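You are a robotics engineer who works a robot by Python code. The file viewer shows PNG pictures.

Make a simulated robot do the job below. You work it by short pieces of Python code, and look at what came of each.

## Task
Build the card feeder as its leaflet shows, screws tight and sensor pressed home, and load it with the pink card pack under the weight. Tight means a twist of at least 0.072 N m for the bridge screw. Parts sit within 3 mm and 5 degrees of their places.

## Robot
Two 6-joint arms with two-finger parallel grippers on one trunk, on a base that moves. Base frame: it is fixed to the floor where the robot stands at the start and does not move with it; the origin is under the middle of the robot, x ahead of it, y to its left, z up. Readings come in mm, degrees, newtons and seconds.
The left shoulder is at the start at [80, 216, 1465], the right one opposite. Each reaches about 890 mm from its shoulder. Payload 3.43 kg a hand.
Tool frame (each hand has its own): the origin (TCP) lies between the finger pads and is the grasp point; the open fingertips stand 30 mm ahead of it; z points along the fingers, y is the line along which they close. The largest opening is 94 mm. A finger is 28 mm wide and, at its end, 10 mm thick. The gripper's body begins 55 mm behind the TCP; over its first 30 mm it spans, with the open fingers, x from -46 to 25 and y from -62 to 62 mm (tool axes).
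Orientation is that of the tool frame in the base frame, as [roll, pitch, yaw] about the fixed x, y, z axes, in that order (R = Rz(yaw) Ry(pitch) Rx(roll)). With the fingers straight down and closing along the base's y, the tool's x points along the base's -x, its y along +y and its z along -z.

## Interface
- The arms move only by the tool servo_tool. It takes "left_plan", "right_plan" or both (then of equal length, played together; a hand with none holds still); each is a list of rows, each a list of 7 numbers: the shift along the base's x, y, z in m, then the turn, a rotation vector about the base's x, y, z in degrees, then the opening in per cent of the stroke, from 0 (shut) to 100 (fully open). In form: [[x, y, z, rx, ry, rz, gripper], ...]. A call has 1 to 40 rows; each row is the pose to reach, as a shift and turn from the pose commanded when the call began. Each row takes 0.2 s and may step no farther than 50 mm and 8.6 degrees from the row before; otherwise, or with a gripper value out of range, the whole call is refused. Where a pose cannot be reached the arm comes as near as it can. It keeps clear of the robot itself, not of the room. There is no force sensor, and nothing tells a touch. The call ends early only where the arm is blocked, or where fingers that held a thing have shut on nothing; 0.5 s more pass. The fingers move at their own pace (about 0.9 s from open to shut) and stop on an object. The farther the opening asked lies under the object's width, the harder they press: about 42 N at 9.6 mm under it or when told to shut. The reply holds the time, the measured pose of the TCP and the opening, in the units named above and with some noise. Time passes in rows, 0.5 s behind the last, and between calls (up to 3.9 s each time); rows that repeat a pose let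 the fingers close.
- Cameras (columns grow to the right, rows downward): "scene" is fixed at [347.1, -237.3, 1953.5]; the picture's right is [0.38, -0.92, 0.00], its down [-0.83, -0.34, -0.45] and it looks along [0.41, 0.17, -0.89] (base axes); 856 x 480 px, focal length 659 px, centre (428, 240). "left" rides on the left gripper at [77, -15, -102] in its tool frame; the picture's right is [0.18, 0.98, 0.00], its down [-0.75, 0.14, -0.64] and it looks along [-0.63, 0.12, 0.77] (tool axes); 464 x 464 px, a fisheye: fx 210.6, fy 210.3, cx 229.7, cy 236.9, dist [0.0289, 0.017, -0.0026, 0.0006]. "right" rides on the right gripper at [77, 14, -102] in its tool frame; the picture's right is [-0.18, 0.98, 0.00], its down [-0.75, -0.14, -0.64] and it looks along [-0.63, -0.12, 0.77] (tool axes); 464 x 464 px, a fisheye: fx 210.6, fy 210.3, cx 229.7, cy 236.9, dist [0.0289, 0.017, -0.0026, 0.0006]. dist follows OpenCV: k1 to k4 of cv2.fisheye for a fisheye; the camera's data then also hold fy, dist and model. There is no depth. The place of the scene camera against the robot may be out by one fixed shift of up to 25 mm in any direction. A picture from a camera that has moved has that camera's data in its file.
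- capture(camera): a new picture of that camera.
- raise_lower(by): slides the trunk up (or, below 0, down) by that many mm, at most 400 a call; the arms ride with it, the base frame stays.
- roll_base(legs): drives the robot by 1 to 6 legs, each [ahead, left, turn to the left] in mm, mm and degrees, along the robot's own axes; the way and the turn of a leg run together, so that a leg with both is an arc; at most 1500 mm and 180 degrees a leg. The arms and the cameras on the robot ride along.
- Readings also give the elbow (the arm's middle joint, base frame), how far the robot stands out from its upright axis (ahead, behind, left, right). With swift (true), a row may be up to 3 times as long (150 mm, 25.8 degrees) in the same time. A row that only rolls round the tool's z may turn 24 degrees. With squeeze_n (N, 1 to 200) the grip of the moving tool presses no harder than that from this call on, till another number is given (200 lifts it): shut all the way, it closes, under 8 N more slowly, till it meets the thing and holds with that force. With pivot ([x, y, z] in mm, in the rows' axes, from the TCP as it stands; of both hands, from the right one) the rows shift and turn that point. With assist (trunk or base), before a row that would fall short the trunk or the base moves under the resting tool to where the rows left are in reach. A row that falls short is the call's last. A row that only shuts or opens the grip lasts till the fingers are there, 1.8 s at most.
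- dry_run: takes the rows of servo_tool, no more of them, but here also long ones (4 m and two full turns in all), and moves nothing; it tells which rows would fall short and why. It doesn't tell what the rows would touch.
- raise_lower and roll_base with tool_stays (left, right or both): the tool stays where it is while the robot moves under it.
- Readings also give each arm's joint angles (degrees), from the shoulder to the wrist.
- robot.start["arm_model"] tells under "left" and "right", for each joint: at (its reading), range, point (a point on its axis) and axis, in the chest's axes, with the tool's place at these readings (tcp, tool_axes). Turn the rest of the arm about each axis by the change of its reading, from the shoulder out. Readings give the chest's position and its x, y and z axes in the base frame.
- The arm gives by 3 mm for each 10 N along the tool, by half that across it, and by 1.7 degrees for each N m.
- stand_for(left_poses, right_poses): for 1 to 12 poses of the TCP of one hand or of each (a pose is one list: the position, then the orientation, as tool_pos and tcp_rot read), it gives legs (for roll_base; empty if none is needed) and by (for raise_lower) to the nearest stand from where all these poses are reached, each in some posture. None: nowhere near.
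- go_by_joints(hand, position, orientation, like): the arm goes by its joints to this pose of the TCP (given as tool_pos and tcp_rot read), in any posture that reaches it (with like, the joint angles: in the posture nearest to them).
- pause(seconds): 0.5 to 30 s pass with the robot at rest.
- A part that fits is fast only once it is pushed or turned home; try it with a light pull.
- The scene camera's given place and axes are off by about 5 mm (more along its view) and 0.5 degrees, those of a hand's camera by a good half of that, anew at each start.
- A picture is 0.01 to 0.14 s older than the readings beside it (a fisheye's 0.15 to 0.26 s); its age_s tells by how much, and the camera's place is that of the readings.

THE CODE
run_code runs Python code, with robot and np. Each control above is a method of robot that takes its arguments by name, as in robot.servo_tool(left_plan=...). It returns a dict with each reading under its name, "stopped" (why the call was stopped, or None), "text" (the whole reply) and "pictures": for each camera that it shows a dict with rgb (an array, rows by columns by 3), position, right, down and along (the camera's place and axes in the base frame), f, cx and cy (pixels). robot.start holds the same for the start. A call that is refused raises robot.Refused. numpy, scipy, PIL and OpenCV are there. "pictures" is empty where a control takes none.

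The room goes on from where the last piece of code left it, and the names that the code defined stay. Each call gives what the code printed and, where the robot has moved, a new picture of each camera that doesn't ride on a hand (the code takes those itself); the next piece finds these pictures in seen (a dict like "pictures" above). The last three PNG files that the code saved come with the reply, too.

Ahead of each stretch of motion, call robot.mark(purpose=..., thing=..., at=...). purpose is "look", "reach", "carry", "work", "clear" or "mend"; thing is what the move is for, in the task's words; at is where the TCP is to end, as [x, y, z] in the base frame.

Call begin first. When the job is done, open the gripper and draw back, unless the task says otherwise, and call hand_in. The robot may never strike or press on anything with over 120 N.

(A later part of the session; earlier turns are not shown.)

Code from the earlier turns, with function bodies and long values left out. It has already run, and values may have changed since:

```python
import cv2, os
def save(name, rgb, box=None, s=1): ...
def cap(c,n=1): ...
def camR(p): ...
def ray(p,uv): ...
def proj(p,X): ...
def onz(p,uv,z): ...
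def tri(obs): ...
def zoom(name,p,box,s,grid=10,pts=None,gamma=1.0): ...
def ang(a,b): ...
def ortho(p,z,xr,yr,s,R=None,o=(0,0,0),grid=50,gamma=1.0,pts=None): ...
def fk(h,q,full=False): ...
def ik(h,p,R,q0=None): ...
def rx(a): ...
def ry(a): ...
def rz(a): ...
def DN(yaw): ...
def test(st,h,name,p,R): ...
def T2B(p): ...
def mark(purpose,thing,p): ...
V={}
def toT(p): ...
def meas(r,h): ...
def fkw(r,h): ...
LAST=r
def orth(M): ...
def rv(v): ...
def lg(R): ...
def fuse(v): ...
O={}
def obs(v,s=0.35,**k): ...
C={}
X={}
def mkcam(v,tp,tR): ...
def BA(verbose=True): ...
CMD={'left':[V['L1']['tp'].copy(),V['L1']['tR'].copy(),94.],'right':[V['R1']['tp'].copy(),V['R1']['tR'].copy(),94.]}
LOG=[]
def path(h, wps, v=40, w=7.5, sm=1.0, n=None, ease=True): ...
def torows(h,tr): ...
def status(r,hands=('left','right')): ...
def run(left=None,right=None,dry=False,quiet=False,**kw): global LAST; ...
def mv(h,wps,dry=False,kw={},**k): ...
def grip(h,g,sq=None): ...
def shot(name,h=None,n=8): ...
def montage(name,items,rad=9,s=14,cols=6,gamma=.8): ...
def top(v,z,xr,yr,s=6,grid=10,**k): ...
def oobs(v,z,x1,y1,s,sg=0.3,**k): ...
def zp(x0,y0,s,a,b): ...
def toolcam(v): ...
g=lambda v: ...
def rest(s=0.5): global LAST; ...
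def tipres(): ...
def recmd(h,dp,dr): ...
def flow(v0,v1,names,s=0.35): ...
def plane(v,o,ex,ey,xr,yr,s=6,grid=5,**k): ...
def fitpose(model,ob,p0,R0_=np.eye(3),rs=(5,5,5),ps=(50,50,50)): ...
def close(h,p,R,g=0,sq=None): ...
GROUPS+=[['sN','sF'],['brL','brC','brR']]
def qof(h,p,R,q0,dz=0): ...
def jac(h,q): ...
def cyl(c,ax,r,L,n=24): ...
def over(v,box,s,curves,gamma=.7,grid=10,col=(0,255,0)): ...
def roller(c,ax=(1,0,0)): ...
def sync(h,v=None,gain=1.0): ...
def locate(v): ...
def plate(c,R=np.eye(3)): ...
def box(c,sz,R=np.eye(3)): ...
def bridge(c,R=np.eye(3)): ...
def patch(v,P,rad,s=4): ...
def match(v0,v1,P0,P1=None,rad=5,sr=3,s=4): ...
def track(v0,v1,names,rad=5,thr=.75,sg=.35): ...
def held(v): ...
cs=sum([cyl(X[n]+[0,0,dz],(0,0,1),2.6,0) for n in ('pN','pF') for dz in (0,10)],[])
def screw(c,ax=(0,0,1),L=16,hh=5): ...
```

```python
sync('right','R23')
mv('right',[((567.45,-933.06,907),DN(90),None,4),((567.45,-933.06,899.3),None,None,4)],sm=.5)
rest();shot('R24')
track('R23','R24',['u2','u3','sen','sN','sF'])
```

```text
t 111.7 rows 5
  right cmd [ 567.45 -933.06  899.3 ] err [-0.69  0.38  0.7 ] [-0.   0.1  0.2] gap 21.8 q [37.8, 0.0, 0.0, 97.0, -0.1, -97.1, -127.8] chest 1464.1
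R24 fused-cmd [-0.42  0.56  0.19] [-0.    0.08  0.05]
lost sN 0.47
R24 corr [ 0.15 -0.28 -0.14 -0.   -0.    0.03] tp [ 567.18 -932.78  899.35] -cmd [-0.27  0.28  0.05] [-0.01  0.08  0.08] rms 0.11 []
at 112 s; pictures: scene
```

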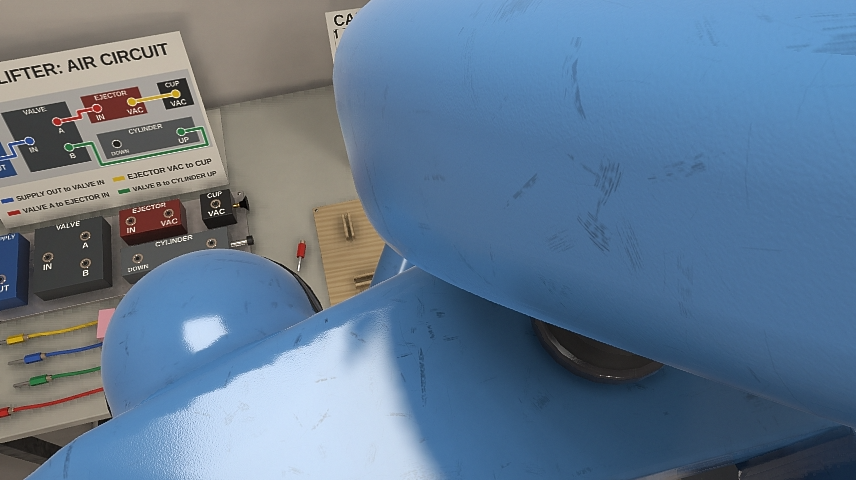

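```python
r=grip('right',0,20)
assert 5.5<r['right_finger_gap']<9.5
mark('carry','bridge screw',(566.8,-708.6,969))
mv('right',[((567.45,-933.06,922),None,None,10),((567,-900,980),DN(100),None),((566.8,-730,992),DN(160),None),((566.8,-709.5,990),None,None,12),((566.8,-709.5,984.5),None,None,4)])
rest();status(LAST,['right']);shot('R25',n=16);shot('L25',n=16)
track('L19','L25',['b1','b2','t1','t2','t4'])
tp,tR=C['R25']['tp'],C['R25']['tR'];sc=screw(tp+tR@[0,0,24.8],-tR[:,2])
save('a.png',np.hstack([over('R25',(195,165,255,225),12,sc),zoom(None,V['R25'],(195,165,255,225),12,gamma=.8,grid=0)]))
save('c.png',np.hstack([over('L25',(0,85,60,145),12,sc),zoom(None,V['L25'],(0,85,60,145),12,gamma=.8,grid=0)]))
X['hC']=np.array([616.38,-708.36,933.1]);X['hF']=np.array([666.52,-708.22,933.1])
montage('b.png',[('R25',n) for n in ('b1','b2','b3','b4','u1','u4','hC','hF','sF','sen','t2','u2')])
```

```text
t 113.6 rows 1
  right cmd [ 567.45 -933.06  899.3 ] err [-0.27 -0.91  0.9 ] [ 0.  -0.3  0.1] gap 8.0 q [38.0, -0.3, 0.0, 97.5, 0.1, -96.8, -128.0] chest 1464.1
t 117.4 rows 18
  right cmd [ 566.8 -709.5  984.5] err [ 0.75 -1.31  0.8 ] [ 0.03  0.09 -0.4 ] gap 8.0 q [-0.8, -10.0, 0.0, 122.5, 0.0, -112.6, -158.7] chest 1464.1
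  right cmd [ 566.8 -709.5  984.5] err [ 0.63 -1.47  0.9 ] [ 0.03  0.09 -0.4 ] gap 8.0 q [-0.8, -10.0, 0.0, 122.5, 0.0, -112.6, -158.7] chest 1464.1
R25 fused-cmd [ 0.3  -1.07  0.76] [ 0.03  0.08 -0.39]
L25 fused-cmd [-1.93  3.33 -0.24] [-0.01 -0.24  0.1 ]
L25 corr [ 0.35 -0.77  0.27 -0.03 -0.01 -0.03] tp [ 614.43 -517.44 1005.03] -cmd [-1.57  2.56  0.03] [-0.03 -0.25  0.08] rms 0.06 []
at 118 s; pictures: scene, a.png, c.png, b.png
```

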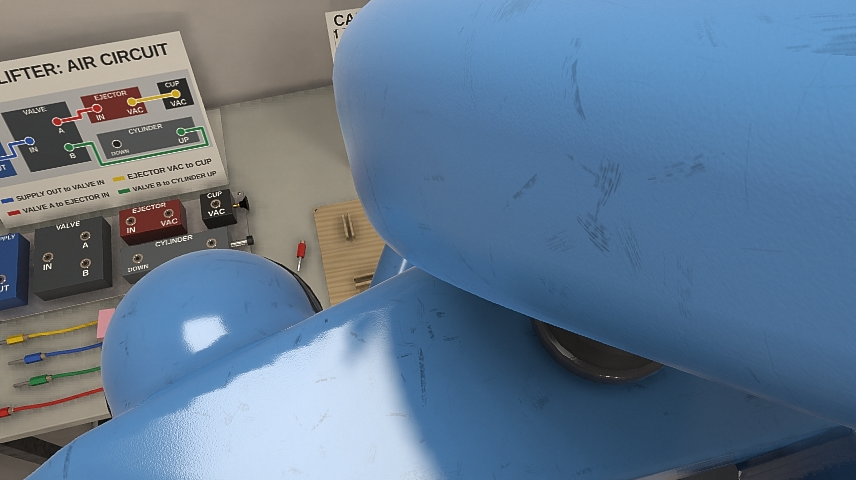

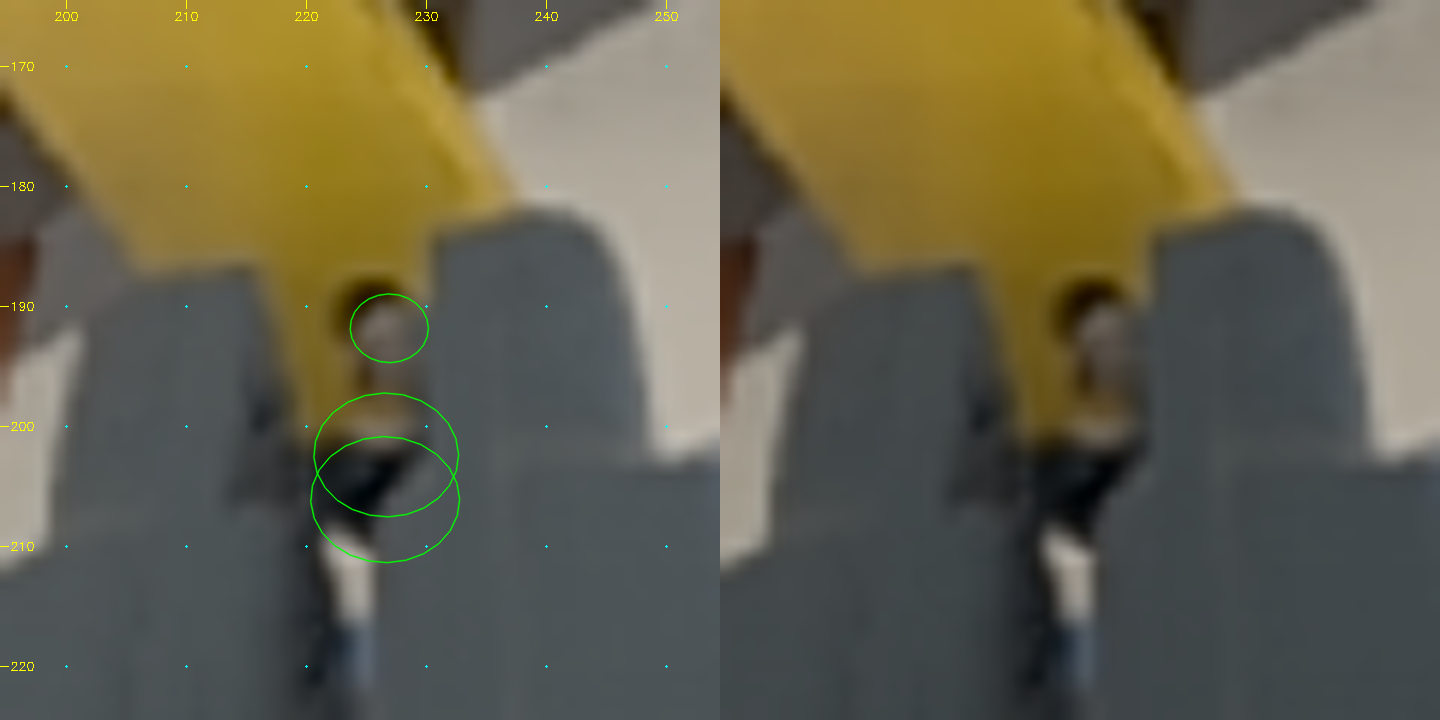

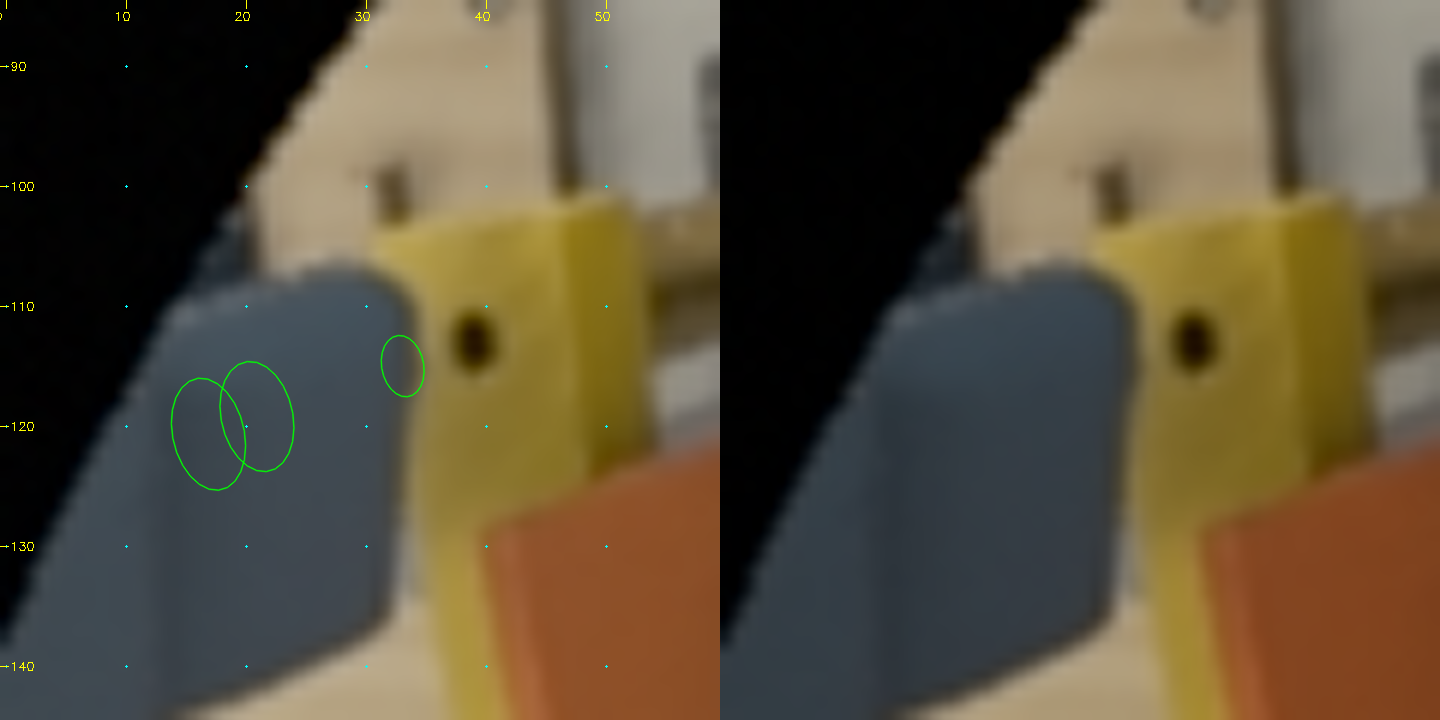

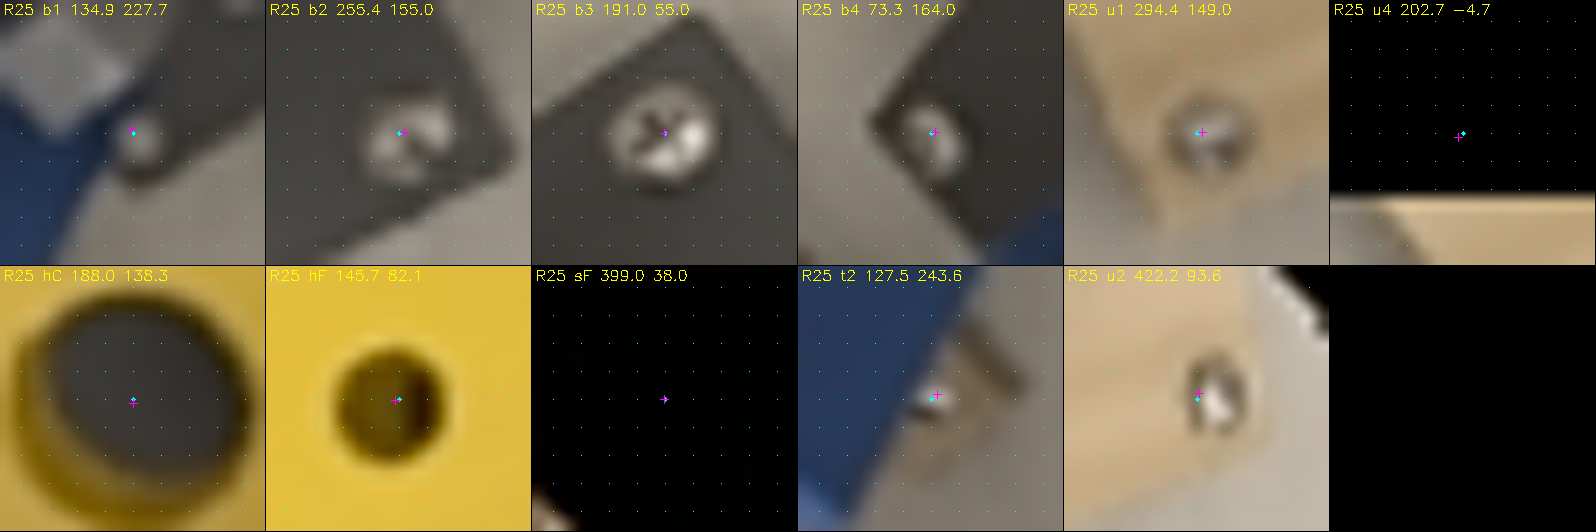

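```python
obs('R25',b2=(255.8,155.4),b3=(191,55.1),b4=(73.1,164.4),u1=(294.9,149.3),hC=(187.8,138.9),hF=(145.4,82.5),u2=(423.3,93.7))
GROUPS.append(['hN','hC','hF'])
BA(False)
print({n:X[n] for n in ('hN','hC','hF','pN','pF')},C['R25']['tp'],C['R25']['tp']-CMD['right'][0])
tp,tR=C['R25']['tp'],C['R25']['tR'];sc=screw(tp+tR@[0,0,24.8],-tR[:,2])+cyl(X['hN'],(0,0,1),2.8,0)
def stretch(v,b,s):
    t=V[v]['f32'][b[1]:b[3],b[0]:b[2]];lo,hi=np.percentile(t,.5),np.percentile(t,97)
    return cv2.resize(np.clip((t-lo)/(hi-lo)*255,0,255).astype(np.uint8),None,fx=s,fy=s,interpolation=cv2.INTER_CUBIC)
b=(212,180,240,218)
save('a.png',np.hstack([over('R25',b,26,sc),stretch('R25',b,26)]))
```

```text
HE L [-1.67  3.17 -2.25 -0.18 -0.11 -0.29] [0.27 0.24 0.31 0.06 0.06 0.06] 
HE R [-2.68  2.28  3.29  0.11 -0.26  0.23] [0.27 0.21 0.3  0.05 0.07 0.06] cost 91.6 529
{'hN': array([ 566.75, -708.44,  933.22]), 'hC': array([ 616.31, -708.2 ,  933.24]), 'hF': array([ 666.41, -708.11,  933.23]), 'pN': array([ 566.6 , -709.28,  923.16]), 'pF': array([ 666.  , -708.65,  923.19])} [ 567.19 -710.48  984.48] [ 0.39 -0.98 -0.02]
at 118 s; pictures: a.png
```

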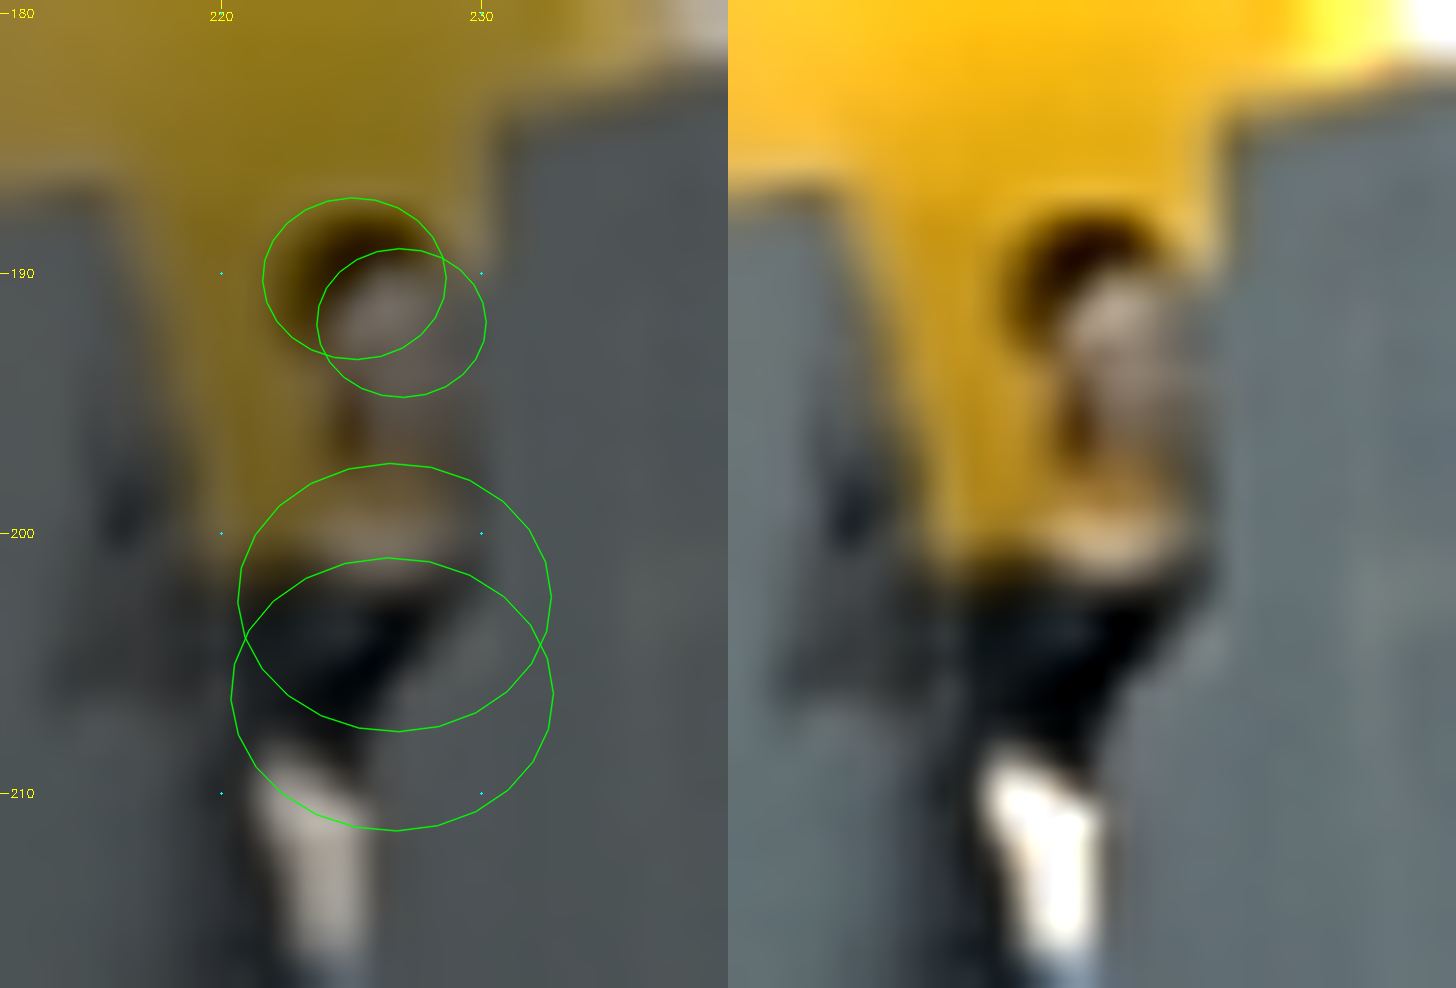

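```python
sync('right','R25')
LM25=['b2','b3','b4','u1','hF','u2']
mv('right',[((566.75,-708.5,981),DN(160),None,2)],sm=.5)
rest();shot('R26',n=16);track('R25','R26',LM25)
tp,tR=C['R26']['tp'],C['R26']['tR'];sc=screw(tp+tR@[0,0,24.8],-tR[:,2])+cyl(X['hN'],(0,0,1),2.8,0)
save('a.png',np.hstack([over('R26',b,20,sc),stretch('R26',b,20)]))
```

```text
t 118.9 rows 4
  right cmd [ 566.75 -708.5   981.  ] err [-1.39  0.28  1.1 ] [0.03 0.09 0.  ] gap 8.0 q [-1.3, -10.3, 0.0, 122.3, 0.0, -112.1, -158.7] chest 1464.1
R26 fused-cmd [-0.96  0.21  0.33] [0.07 0.1  0.05]
R26 corr [ 0.26 -0.15  0.39  0.02 -0.02  0.06] tp [ 566.04 -708.44  981.72] -cmd [-0.71  0.06  0.72] [0.09 0.07 0.11] rms 0.15 []
at 119 s; pictures: scene, a.png
```

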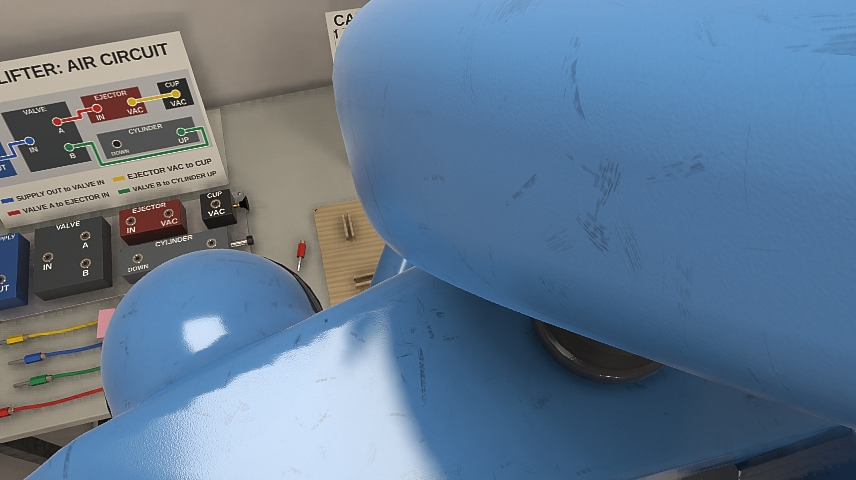

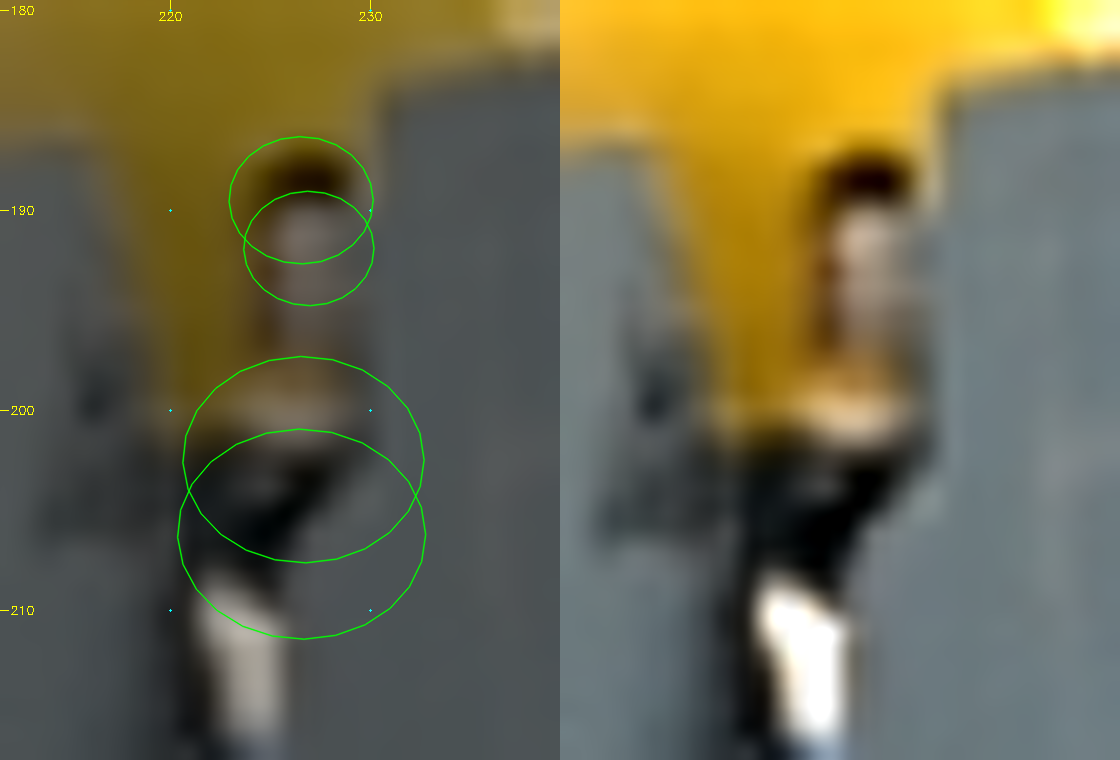

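```python
sync('right','R26')
mv('right',[((566.75,-708.5,980.5),None,None,1.5),((566.7,-708.6,973),None,None,2.5)],sm=.4)
rest();status(LAST,['right']);shot('R27',n=12);track('R25','R27',LM25);shot('L27');track('L19','L27',['b1','b2','t1','t2','t4'])
def showscrew(v,vl=None):
    tp,tR=C[v]['tp'],C[v]['tR'];sc=screw(tp+tR@[0,0,24.8],-tR[:,2])+cyl(X['hN'],(0,0,1),2.8,0)+cyl(X['hF'],(0,0,1),2.8,0)
    ims=[over(v,b,20,sc),stretch(v,b,20)]
    if vl: ims.append(over(vl,(12,90,60,166),10,sc))
    save('a.png',np.hstack(ims))
showscrew('R27','L27')
```

```text
t 120.8 rows 5
  right cmd [ 566.7 -708.6  973. ] err [ 1.11  1.19 -0.6 ] [-0.06  0.02 -0.11] gap 8.0 q [-1.6, -10.4, 0.0, 120.7, 0.0, -110.3, -158.4] chest 1464.1
  right cmd [ 566.7 -708.6  973. ] err [ 1.03  1.25 -0.6 ] [-0.09 -0.07 -0.11] gap 8.0 q [-1.6, -10.4, 0.0, 120.7, 0.0, -110.3, -158.5] chest 1464.1
R27 fused-cmd [ 0.73  1.54 -0.71] [-0.07 -0.01 -0.1 ]
lost u2 0.66
R27 corr [-0.1   0.4   0.11 -0.09 -0.02  0.1 ] tp [ 567.32 -706.67  972.41] -cmd [ 0.62  1.93 -0.59] [-0.16 -0.03 -0.  ] rms 0.32 []
L27 fused-cmd [-1.88  3.24 -0.24] [-0.01 -0.23  0.1 ]
L27 corr [ 0.21 -0.64  0.21 -0.03 -0.01 -0.02] tp [ 614.34 -517.4  1004.97] -cmd [-1.66  2.6  -0.03] [-0.03 -0.25  0.08] rms 0.06 []
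at 121 s; pictures: scene, a.png
```

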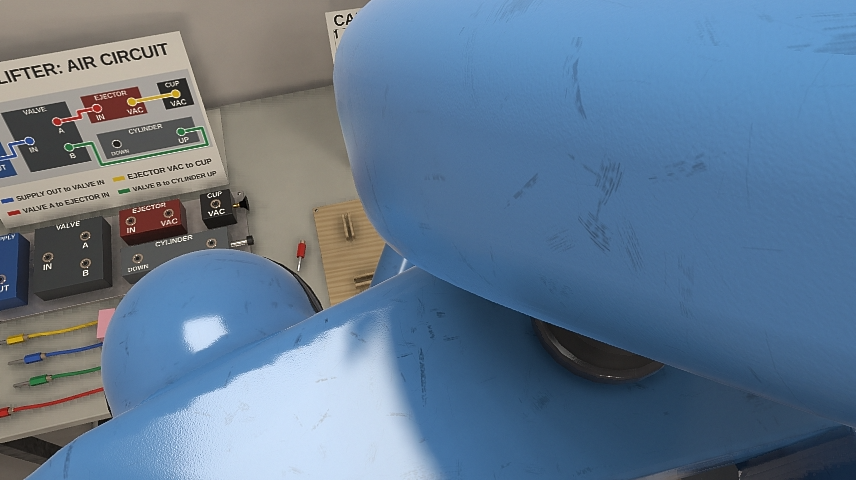

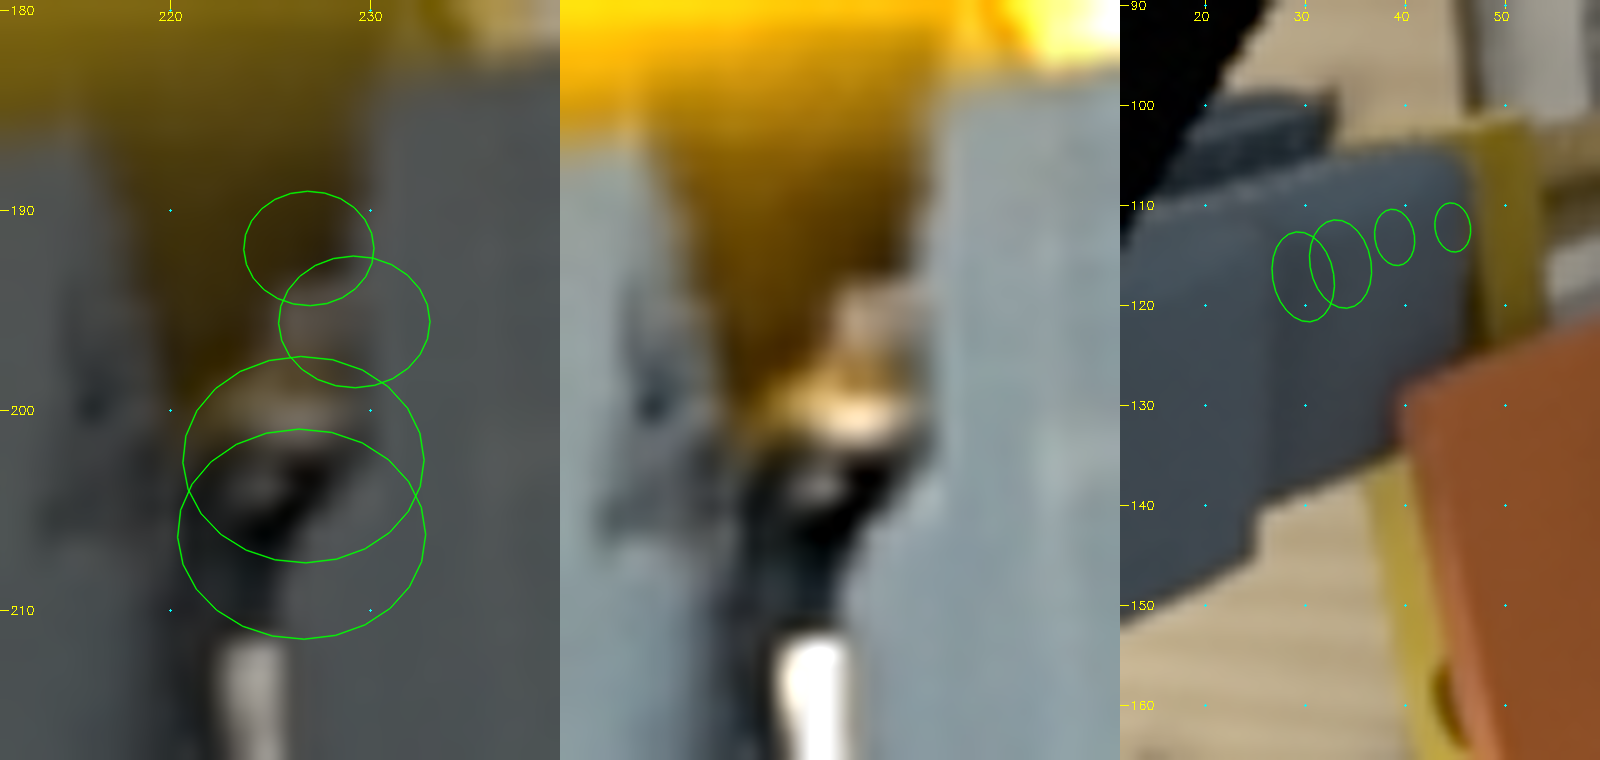

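```python
recmd('right',(0.35,1.5,-0.5),(-.05,0,-.05))
mv('right',[((566.6,-709.3,971),None,None,1.5)],sm=.4)
rest();status(LAST,['right']);shot('R28',n=12);track('R25','R28',['b2','b3','b4','u1']);shot('L28');track('L19','L28',['b1','b2','t1','t2','t4'])
print(match('R25','R28',X['hF']),match('R25','R28',X['hC'],rad=8))
showscrew('R28','L28')
```

```text
t 122.2 rows 3
  right cmd [ 566.6 -709.3  971. ] err [-0.66 -0.33  0.9 ] [-0.01  0.02 -0.06] gap 8.0 q [-1.1, -10.6, 0.0, 120.7, 0.0, -110.1, -159.0] chest 1464.1
  right cmd [ 566.6 -709.3  971. ] err [-0.44 -0.37  0.9 ] [-0.04 -0.07 -0.06] gap 8.0 q [-1.1, -10.6, 0.0, 120.7, 0.0, -110.1, -159.0] chest 1464.1
R28 fused-cmd [-0.51  0.02  0.02] [-0.03 -0.04  0.02]
R28 corr [ 0.29  0.09  0.06  0.01 -0.01  0.03] tp [ 566.38 -709.19  971.09] -cmd [-0.22  0.11  0.09] [-0.02 -0.06  0.04] rms 0.1 []
L28 fused-cmd [-1.93  3.33 -0.24] [-0.01 -0.24  0.1 ]
L28 corr [ 0.43 -0.7   0.24 -0.03 -0.01 -0.02] tp [ 614.5  -517.37 1005.  ] -cmd [-1.5   2.63  0.  ] [-0.04 -0.25  0.09] rms 0.05 []
(array([ 666.27, -709.01,  933.23]), np.float32(0.9892702)) (array([ 616.17, -708.71,  933.24]), np.float32(0.99232936))
at 123 s; pictures: scene, a.png
```

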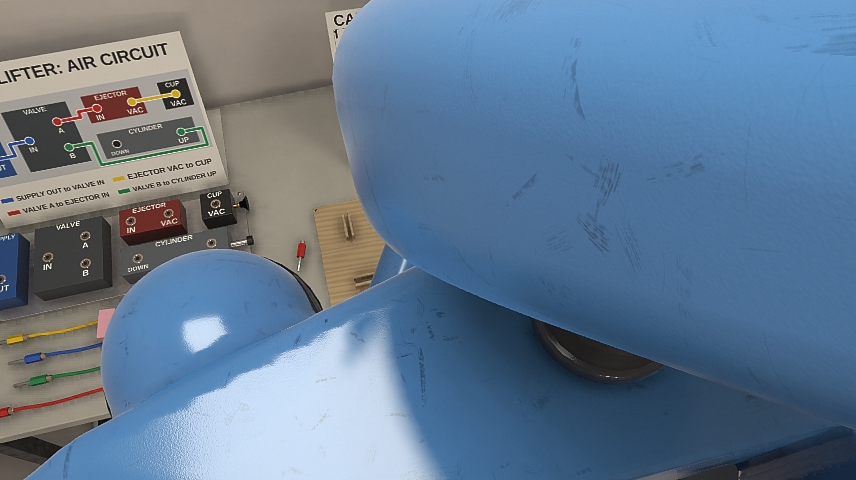

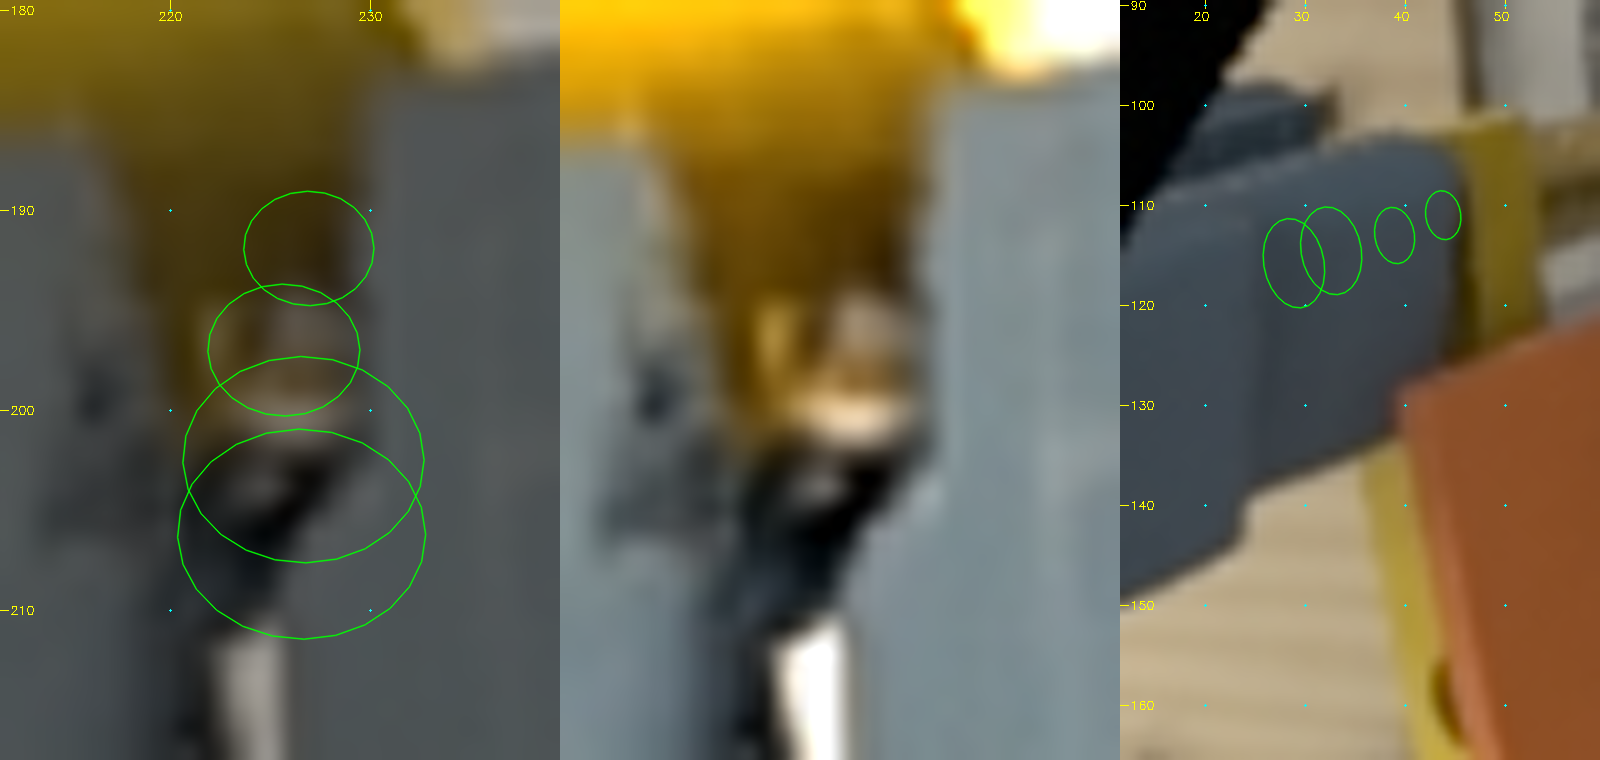

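```python
mark('work','bridge screw',(566.6,-709.3,964))
mv('right',[((566.7,-709.3,966),None,None,1.7)],sm=.4)
rest();status(LAST,['right']);shot('R29',n=12);track('R25','R29',['b2','b3','b4','u1']);shot('L29');track('L19','L29',['b1','b2','t1','t2','t4'])
print(match('R25','R29',X['hF']),match('R25','R29',X['hC'],rad=8));print(LOG[-2][2]['text'])
showscrew('R29','L29')
```

```text
t 123.7 rows 4
  right cmd [ 566.7 -709.3  966. ] err [ 0.92 -0.57  1.6 ] [ 0.09 -0.01 -0.06] gap 8.0 q [-0.9, -10.6, 0.0, 119.9, 0.1, -109.4, -159.1] chest 1464.5
  right cmd [ 566.7 -709.3  966. ] err [ 1.   -0.63  1.6 ] [-0.01  0.02 -0.06] gap 8.0 q [-0.9, -10.6, 0.0, 119.9, 0.1, -109.5, -159.1] chest 1464.4
R29 fused-cmd [ 0.89 -0.03  1.27] [-0.03  0.03 -0.05]
R29 corr [-0.84  0.04  0.27  0.02  0.01  0.01] tp [ 566.76 -709.29  967.54] -cmd [0.06 0.01 1.54] [-0.01  0.04 -0.03] rms 0.14 []
L29 fused-cmd [-0.75  2.4   0.13] [ 0.02 -0.26  0.02]
L29 corr [-1.21  0.04 -0.06  0.01  0.02  0.04] tp [ 614.04 -517.55 1005.07] -cmd [-1.96  2.45  0.07] [ 0.04 -0.25  0.06] rms 0.1 []
(array([ 666.33, -707.77,  933.23]), np.float32(0.99154454)) (array([ 616.15, -708.41,  933.24]), np.float32(0.9932383))
t: 123.7
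left_tool_pos: [801.6, -54.3, 1005.3]
left_tcp_rot: [-180.0, 0.2, -143.8]
left_finger_gap: 20.1
left_joint angles: [-35.5, 9.8, 0.0, 104.4, -0.1, -113.9, 35.4]
left_elbow: [497.0, -59.0, 1110.9]
right_tool_pos: [877.3, -237.6, 967.6]
right_tcp_rot: [-179.9, 0.1, 16.2]
right_finger_gap: 8.0
right_joint angles: [-0.9, -10.6, 0.0, 119.9, 0.1, -109.4, -159.1]
right_elbow: [627.3, -426.9, 1100.4]
right joints allow a turn about the tool's z of: [330.0, -10.0]
trunk travel left (down, up): [-797.0, 43.0]
robot x, y, heading: [460.5, -280.7, 36.1]
stands out: [461.0, 346.0, 356.0, 364.0]
chest position: [459.7, -280.8, 1464.5]
chest axes: [[0.8061, 0.5917, 0.0006], [-0.5917, 0.8061, -0.0002], [-0.0006, -0.0002, 1.0]]
at 124 s; pictures: scene, a.png
```

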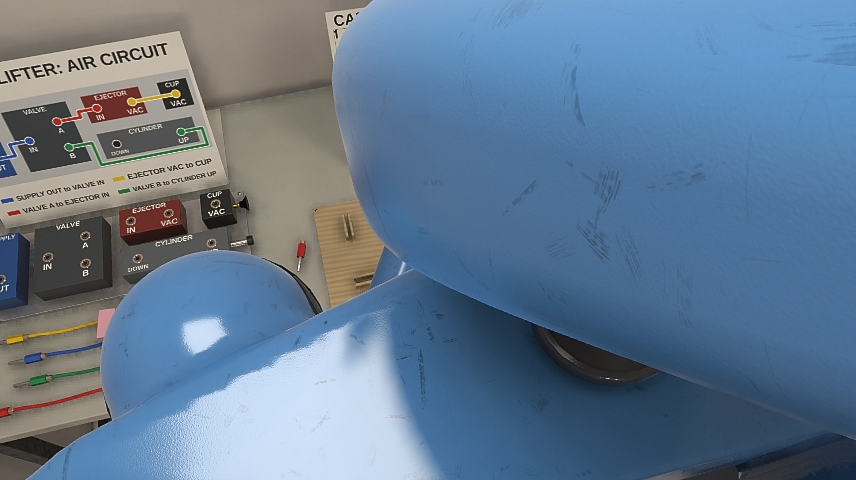

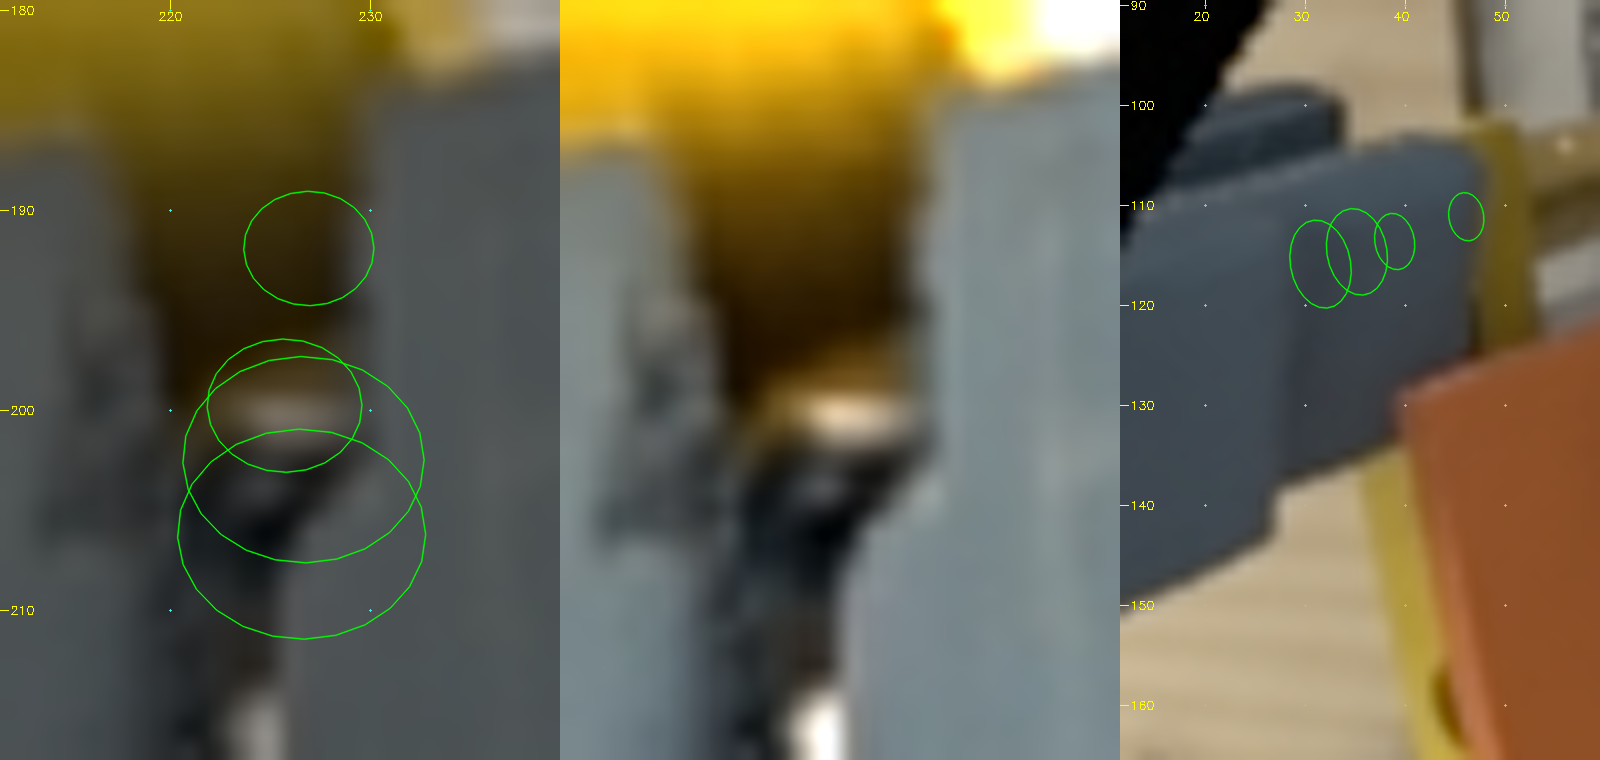

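```python
def spin(h,deg,step=22,g=None,dz=0):
    p,R,g0=CMD[h];n=int(np.ceil(abs(deg)/step))+1;w=np.ones(n);w[0]=w[-1]=.5;s=np.cumsum(w)/w.sum()
    return [(p+[0,0,dz*k],R@rz(deg*k),g0 if g is None else g) for k in s]
run(right=spin('right',325))
rest();status(LAST,['right']);shot('R30',n=12);track('R25','R30',['b2','b3','b4','u1'],thr=.6);shot('L30');track('L19','L30',['b1','b2','t1','t2','t4'])
print(match('R25','R30',X['hF']),match('R25','R30',X['hC'],rad=8),LAST['chest axes'])
showscrew('R30','L30');save('b.png',V['R30']['rgb'],None,2)
```

```text
t 127.8 rows 16
  right cmd [ 566.7 -709.3  966. ] err [-0.86  0.73  0.1 ] [ 0.2   0.2  -0.06] gap 8.0 q [-0.8, -10.6, 0.0, 119.8, 0.2, -109.5, 166.0] chest 1465.3
  right cmd [ 566.7 -709.3  966. ] err [-0.94  0.79  0.1 ] [ 0.1   0.17 -0.06] gap 8.0 q [-0.8, -10.6, 0.0, 119.8, 0.2, -109.5, 166.0] chest 1465.3
R30 fused-cmd [-0.    0.56 -0.09] [ 0.11  0.24 -0.1 ]
R30 corr [ 0.22 -0.8   0.78  0.01 -0.02  0.04] tp [ 566.92 -709.54  966.69] -cmd [ 0.22 -0.24  0.69] [ 0.12  0.22 -0.06] rms 0.21 []
L30 fused-cmd [-0.57  2.57 -0.33] [ 0.01 -0.25  0.02]
lost t2 0.67
L30 corr [-0.84  0.29  0.31 -0.01  0.02  0.04] tp [ 614.58 -517.14 1004.98] -cmd [-1.42  2.86 -0.02] [ 0.   -0.23  0.05] rms 0.11 []
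(array([ 666.42, -708.33,  933.23]), np.float32(0.99040973)) (array([ 616.31, -708.9 ,  933.24]), np.float32(0.9624837)) [[0.8061, 0.5918, -0.0001], [-0.5918, 0.8061, -0.0004], [-0.0001, 0.0004, 1.0]]
at 128 s; pictures: scene, a.png, b.png
```

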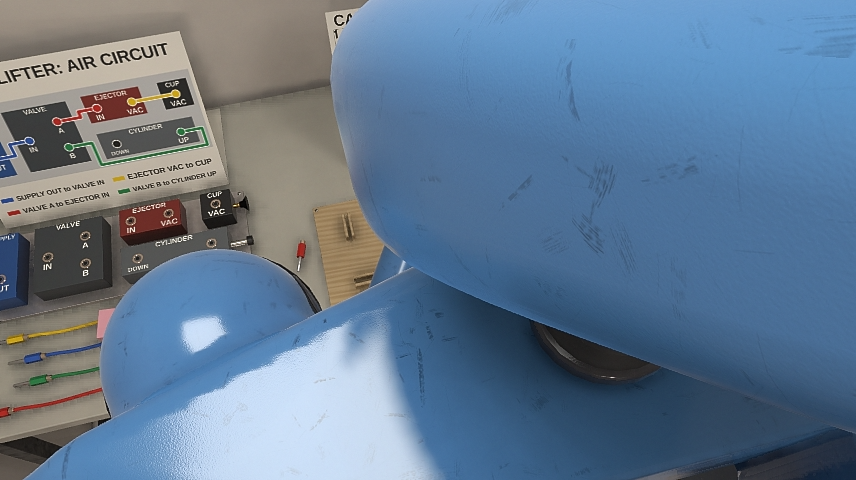

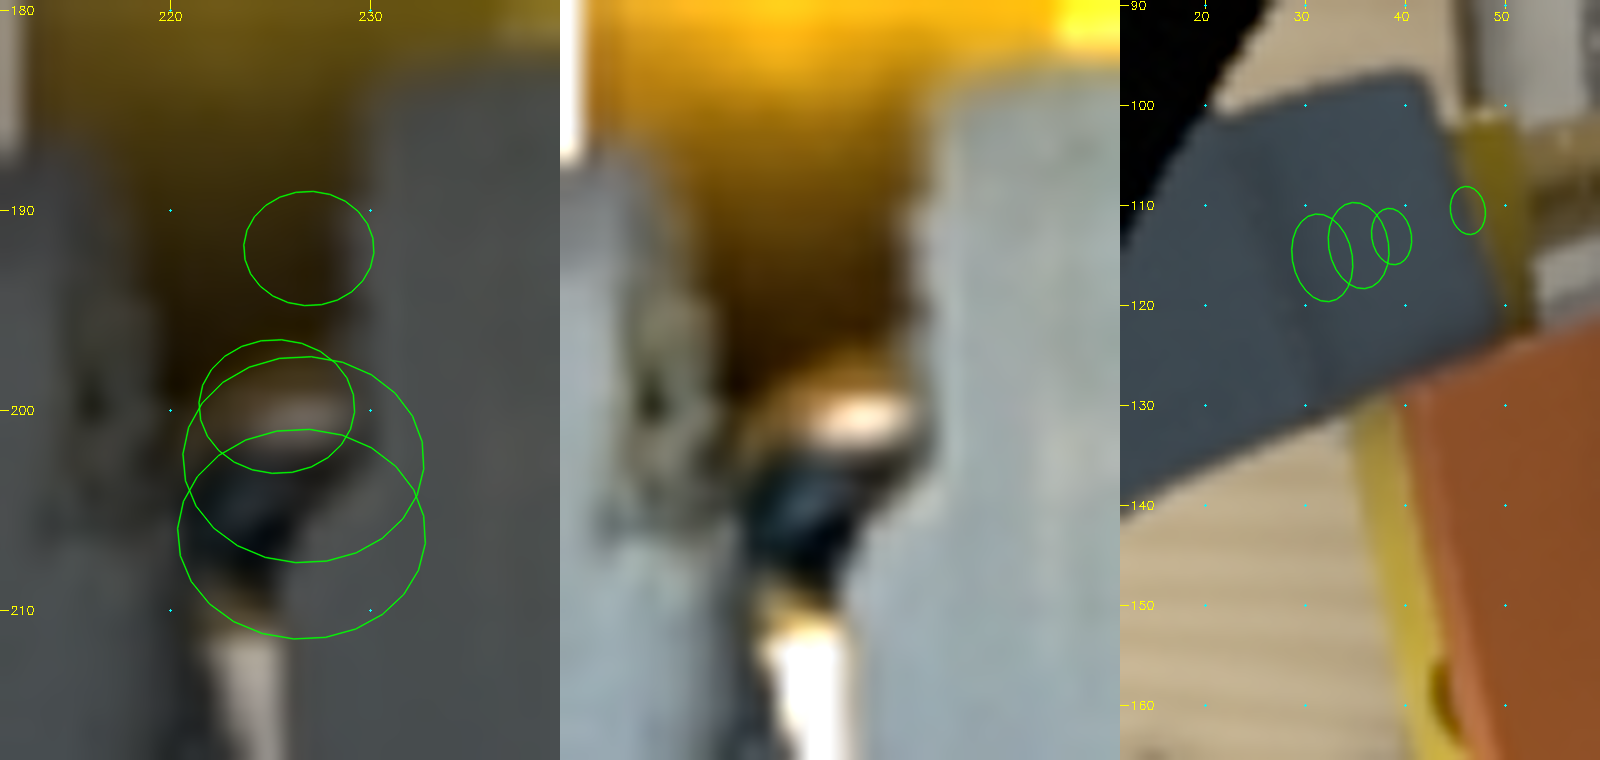

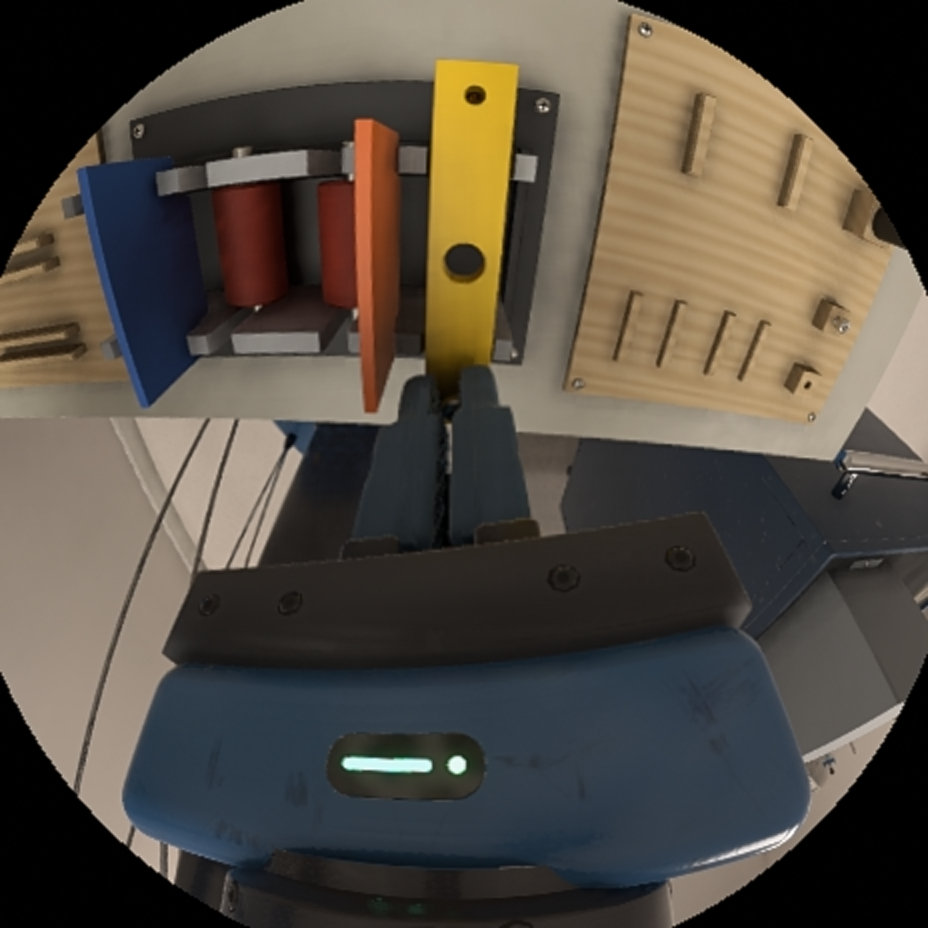

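```python
mv('right',[((566.7,-709.3,970),None,None,2)],sm=.3)
rest();status(LAST,['right']);shot('R31',n=8);track('R30','R31',['b2','b3','b4','u1','u4'],thr=.6);print(LAST['chest axes'])
showscrew('R31')
```

```text
t 129.1 rows 3
  right cmd [ 566.7 -709.3  970. ] err [-0.8   0.81 -3.8 ] [ 0.05  0.36 -0.06] gap 8.0 q [-1.0, -10.6, 0.0, 119.9, 0.2, -109.7, 166.0] chest 1464.6
  right cmd [ 566.7 -709.3  970. ] err [-0.8   0.81 -3.8 ] [0.05 0.36 0.24] gap 8.0 q [-1.0, -10.6, 0.0, 119.9, 0.1, -109.7, 165.8] chest 1464.7
R31 fused-cmd [-0.28  0.84 -4.05] [0.06 0.36 0.17]
R31 corr [ 0.5  -0.92  0.66 -0.03 -0.03  0.02] tp [ 566.92 -709.38  966.6 ] -cmd [ 0.22 -0.08 -3.4 ] [0.04 0.34 0.19] rms 0.09 []
[[0.8061, 0.5917, -0.0007], [-0.5917, 0.8061, 0.0002], [0.0007, 0.0003, 1.0]]
at 130 s; pictures: scene, a.png
```

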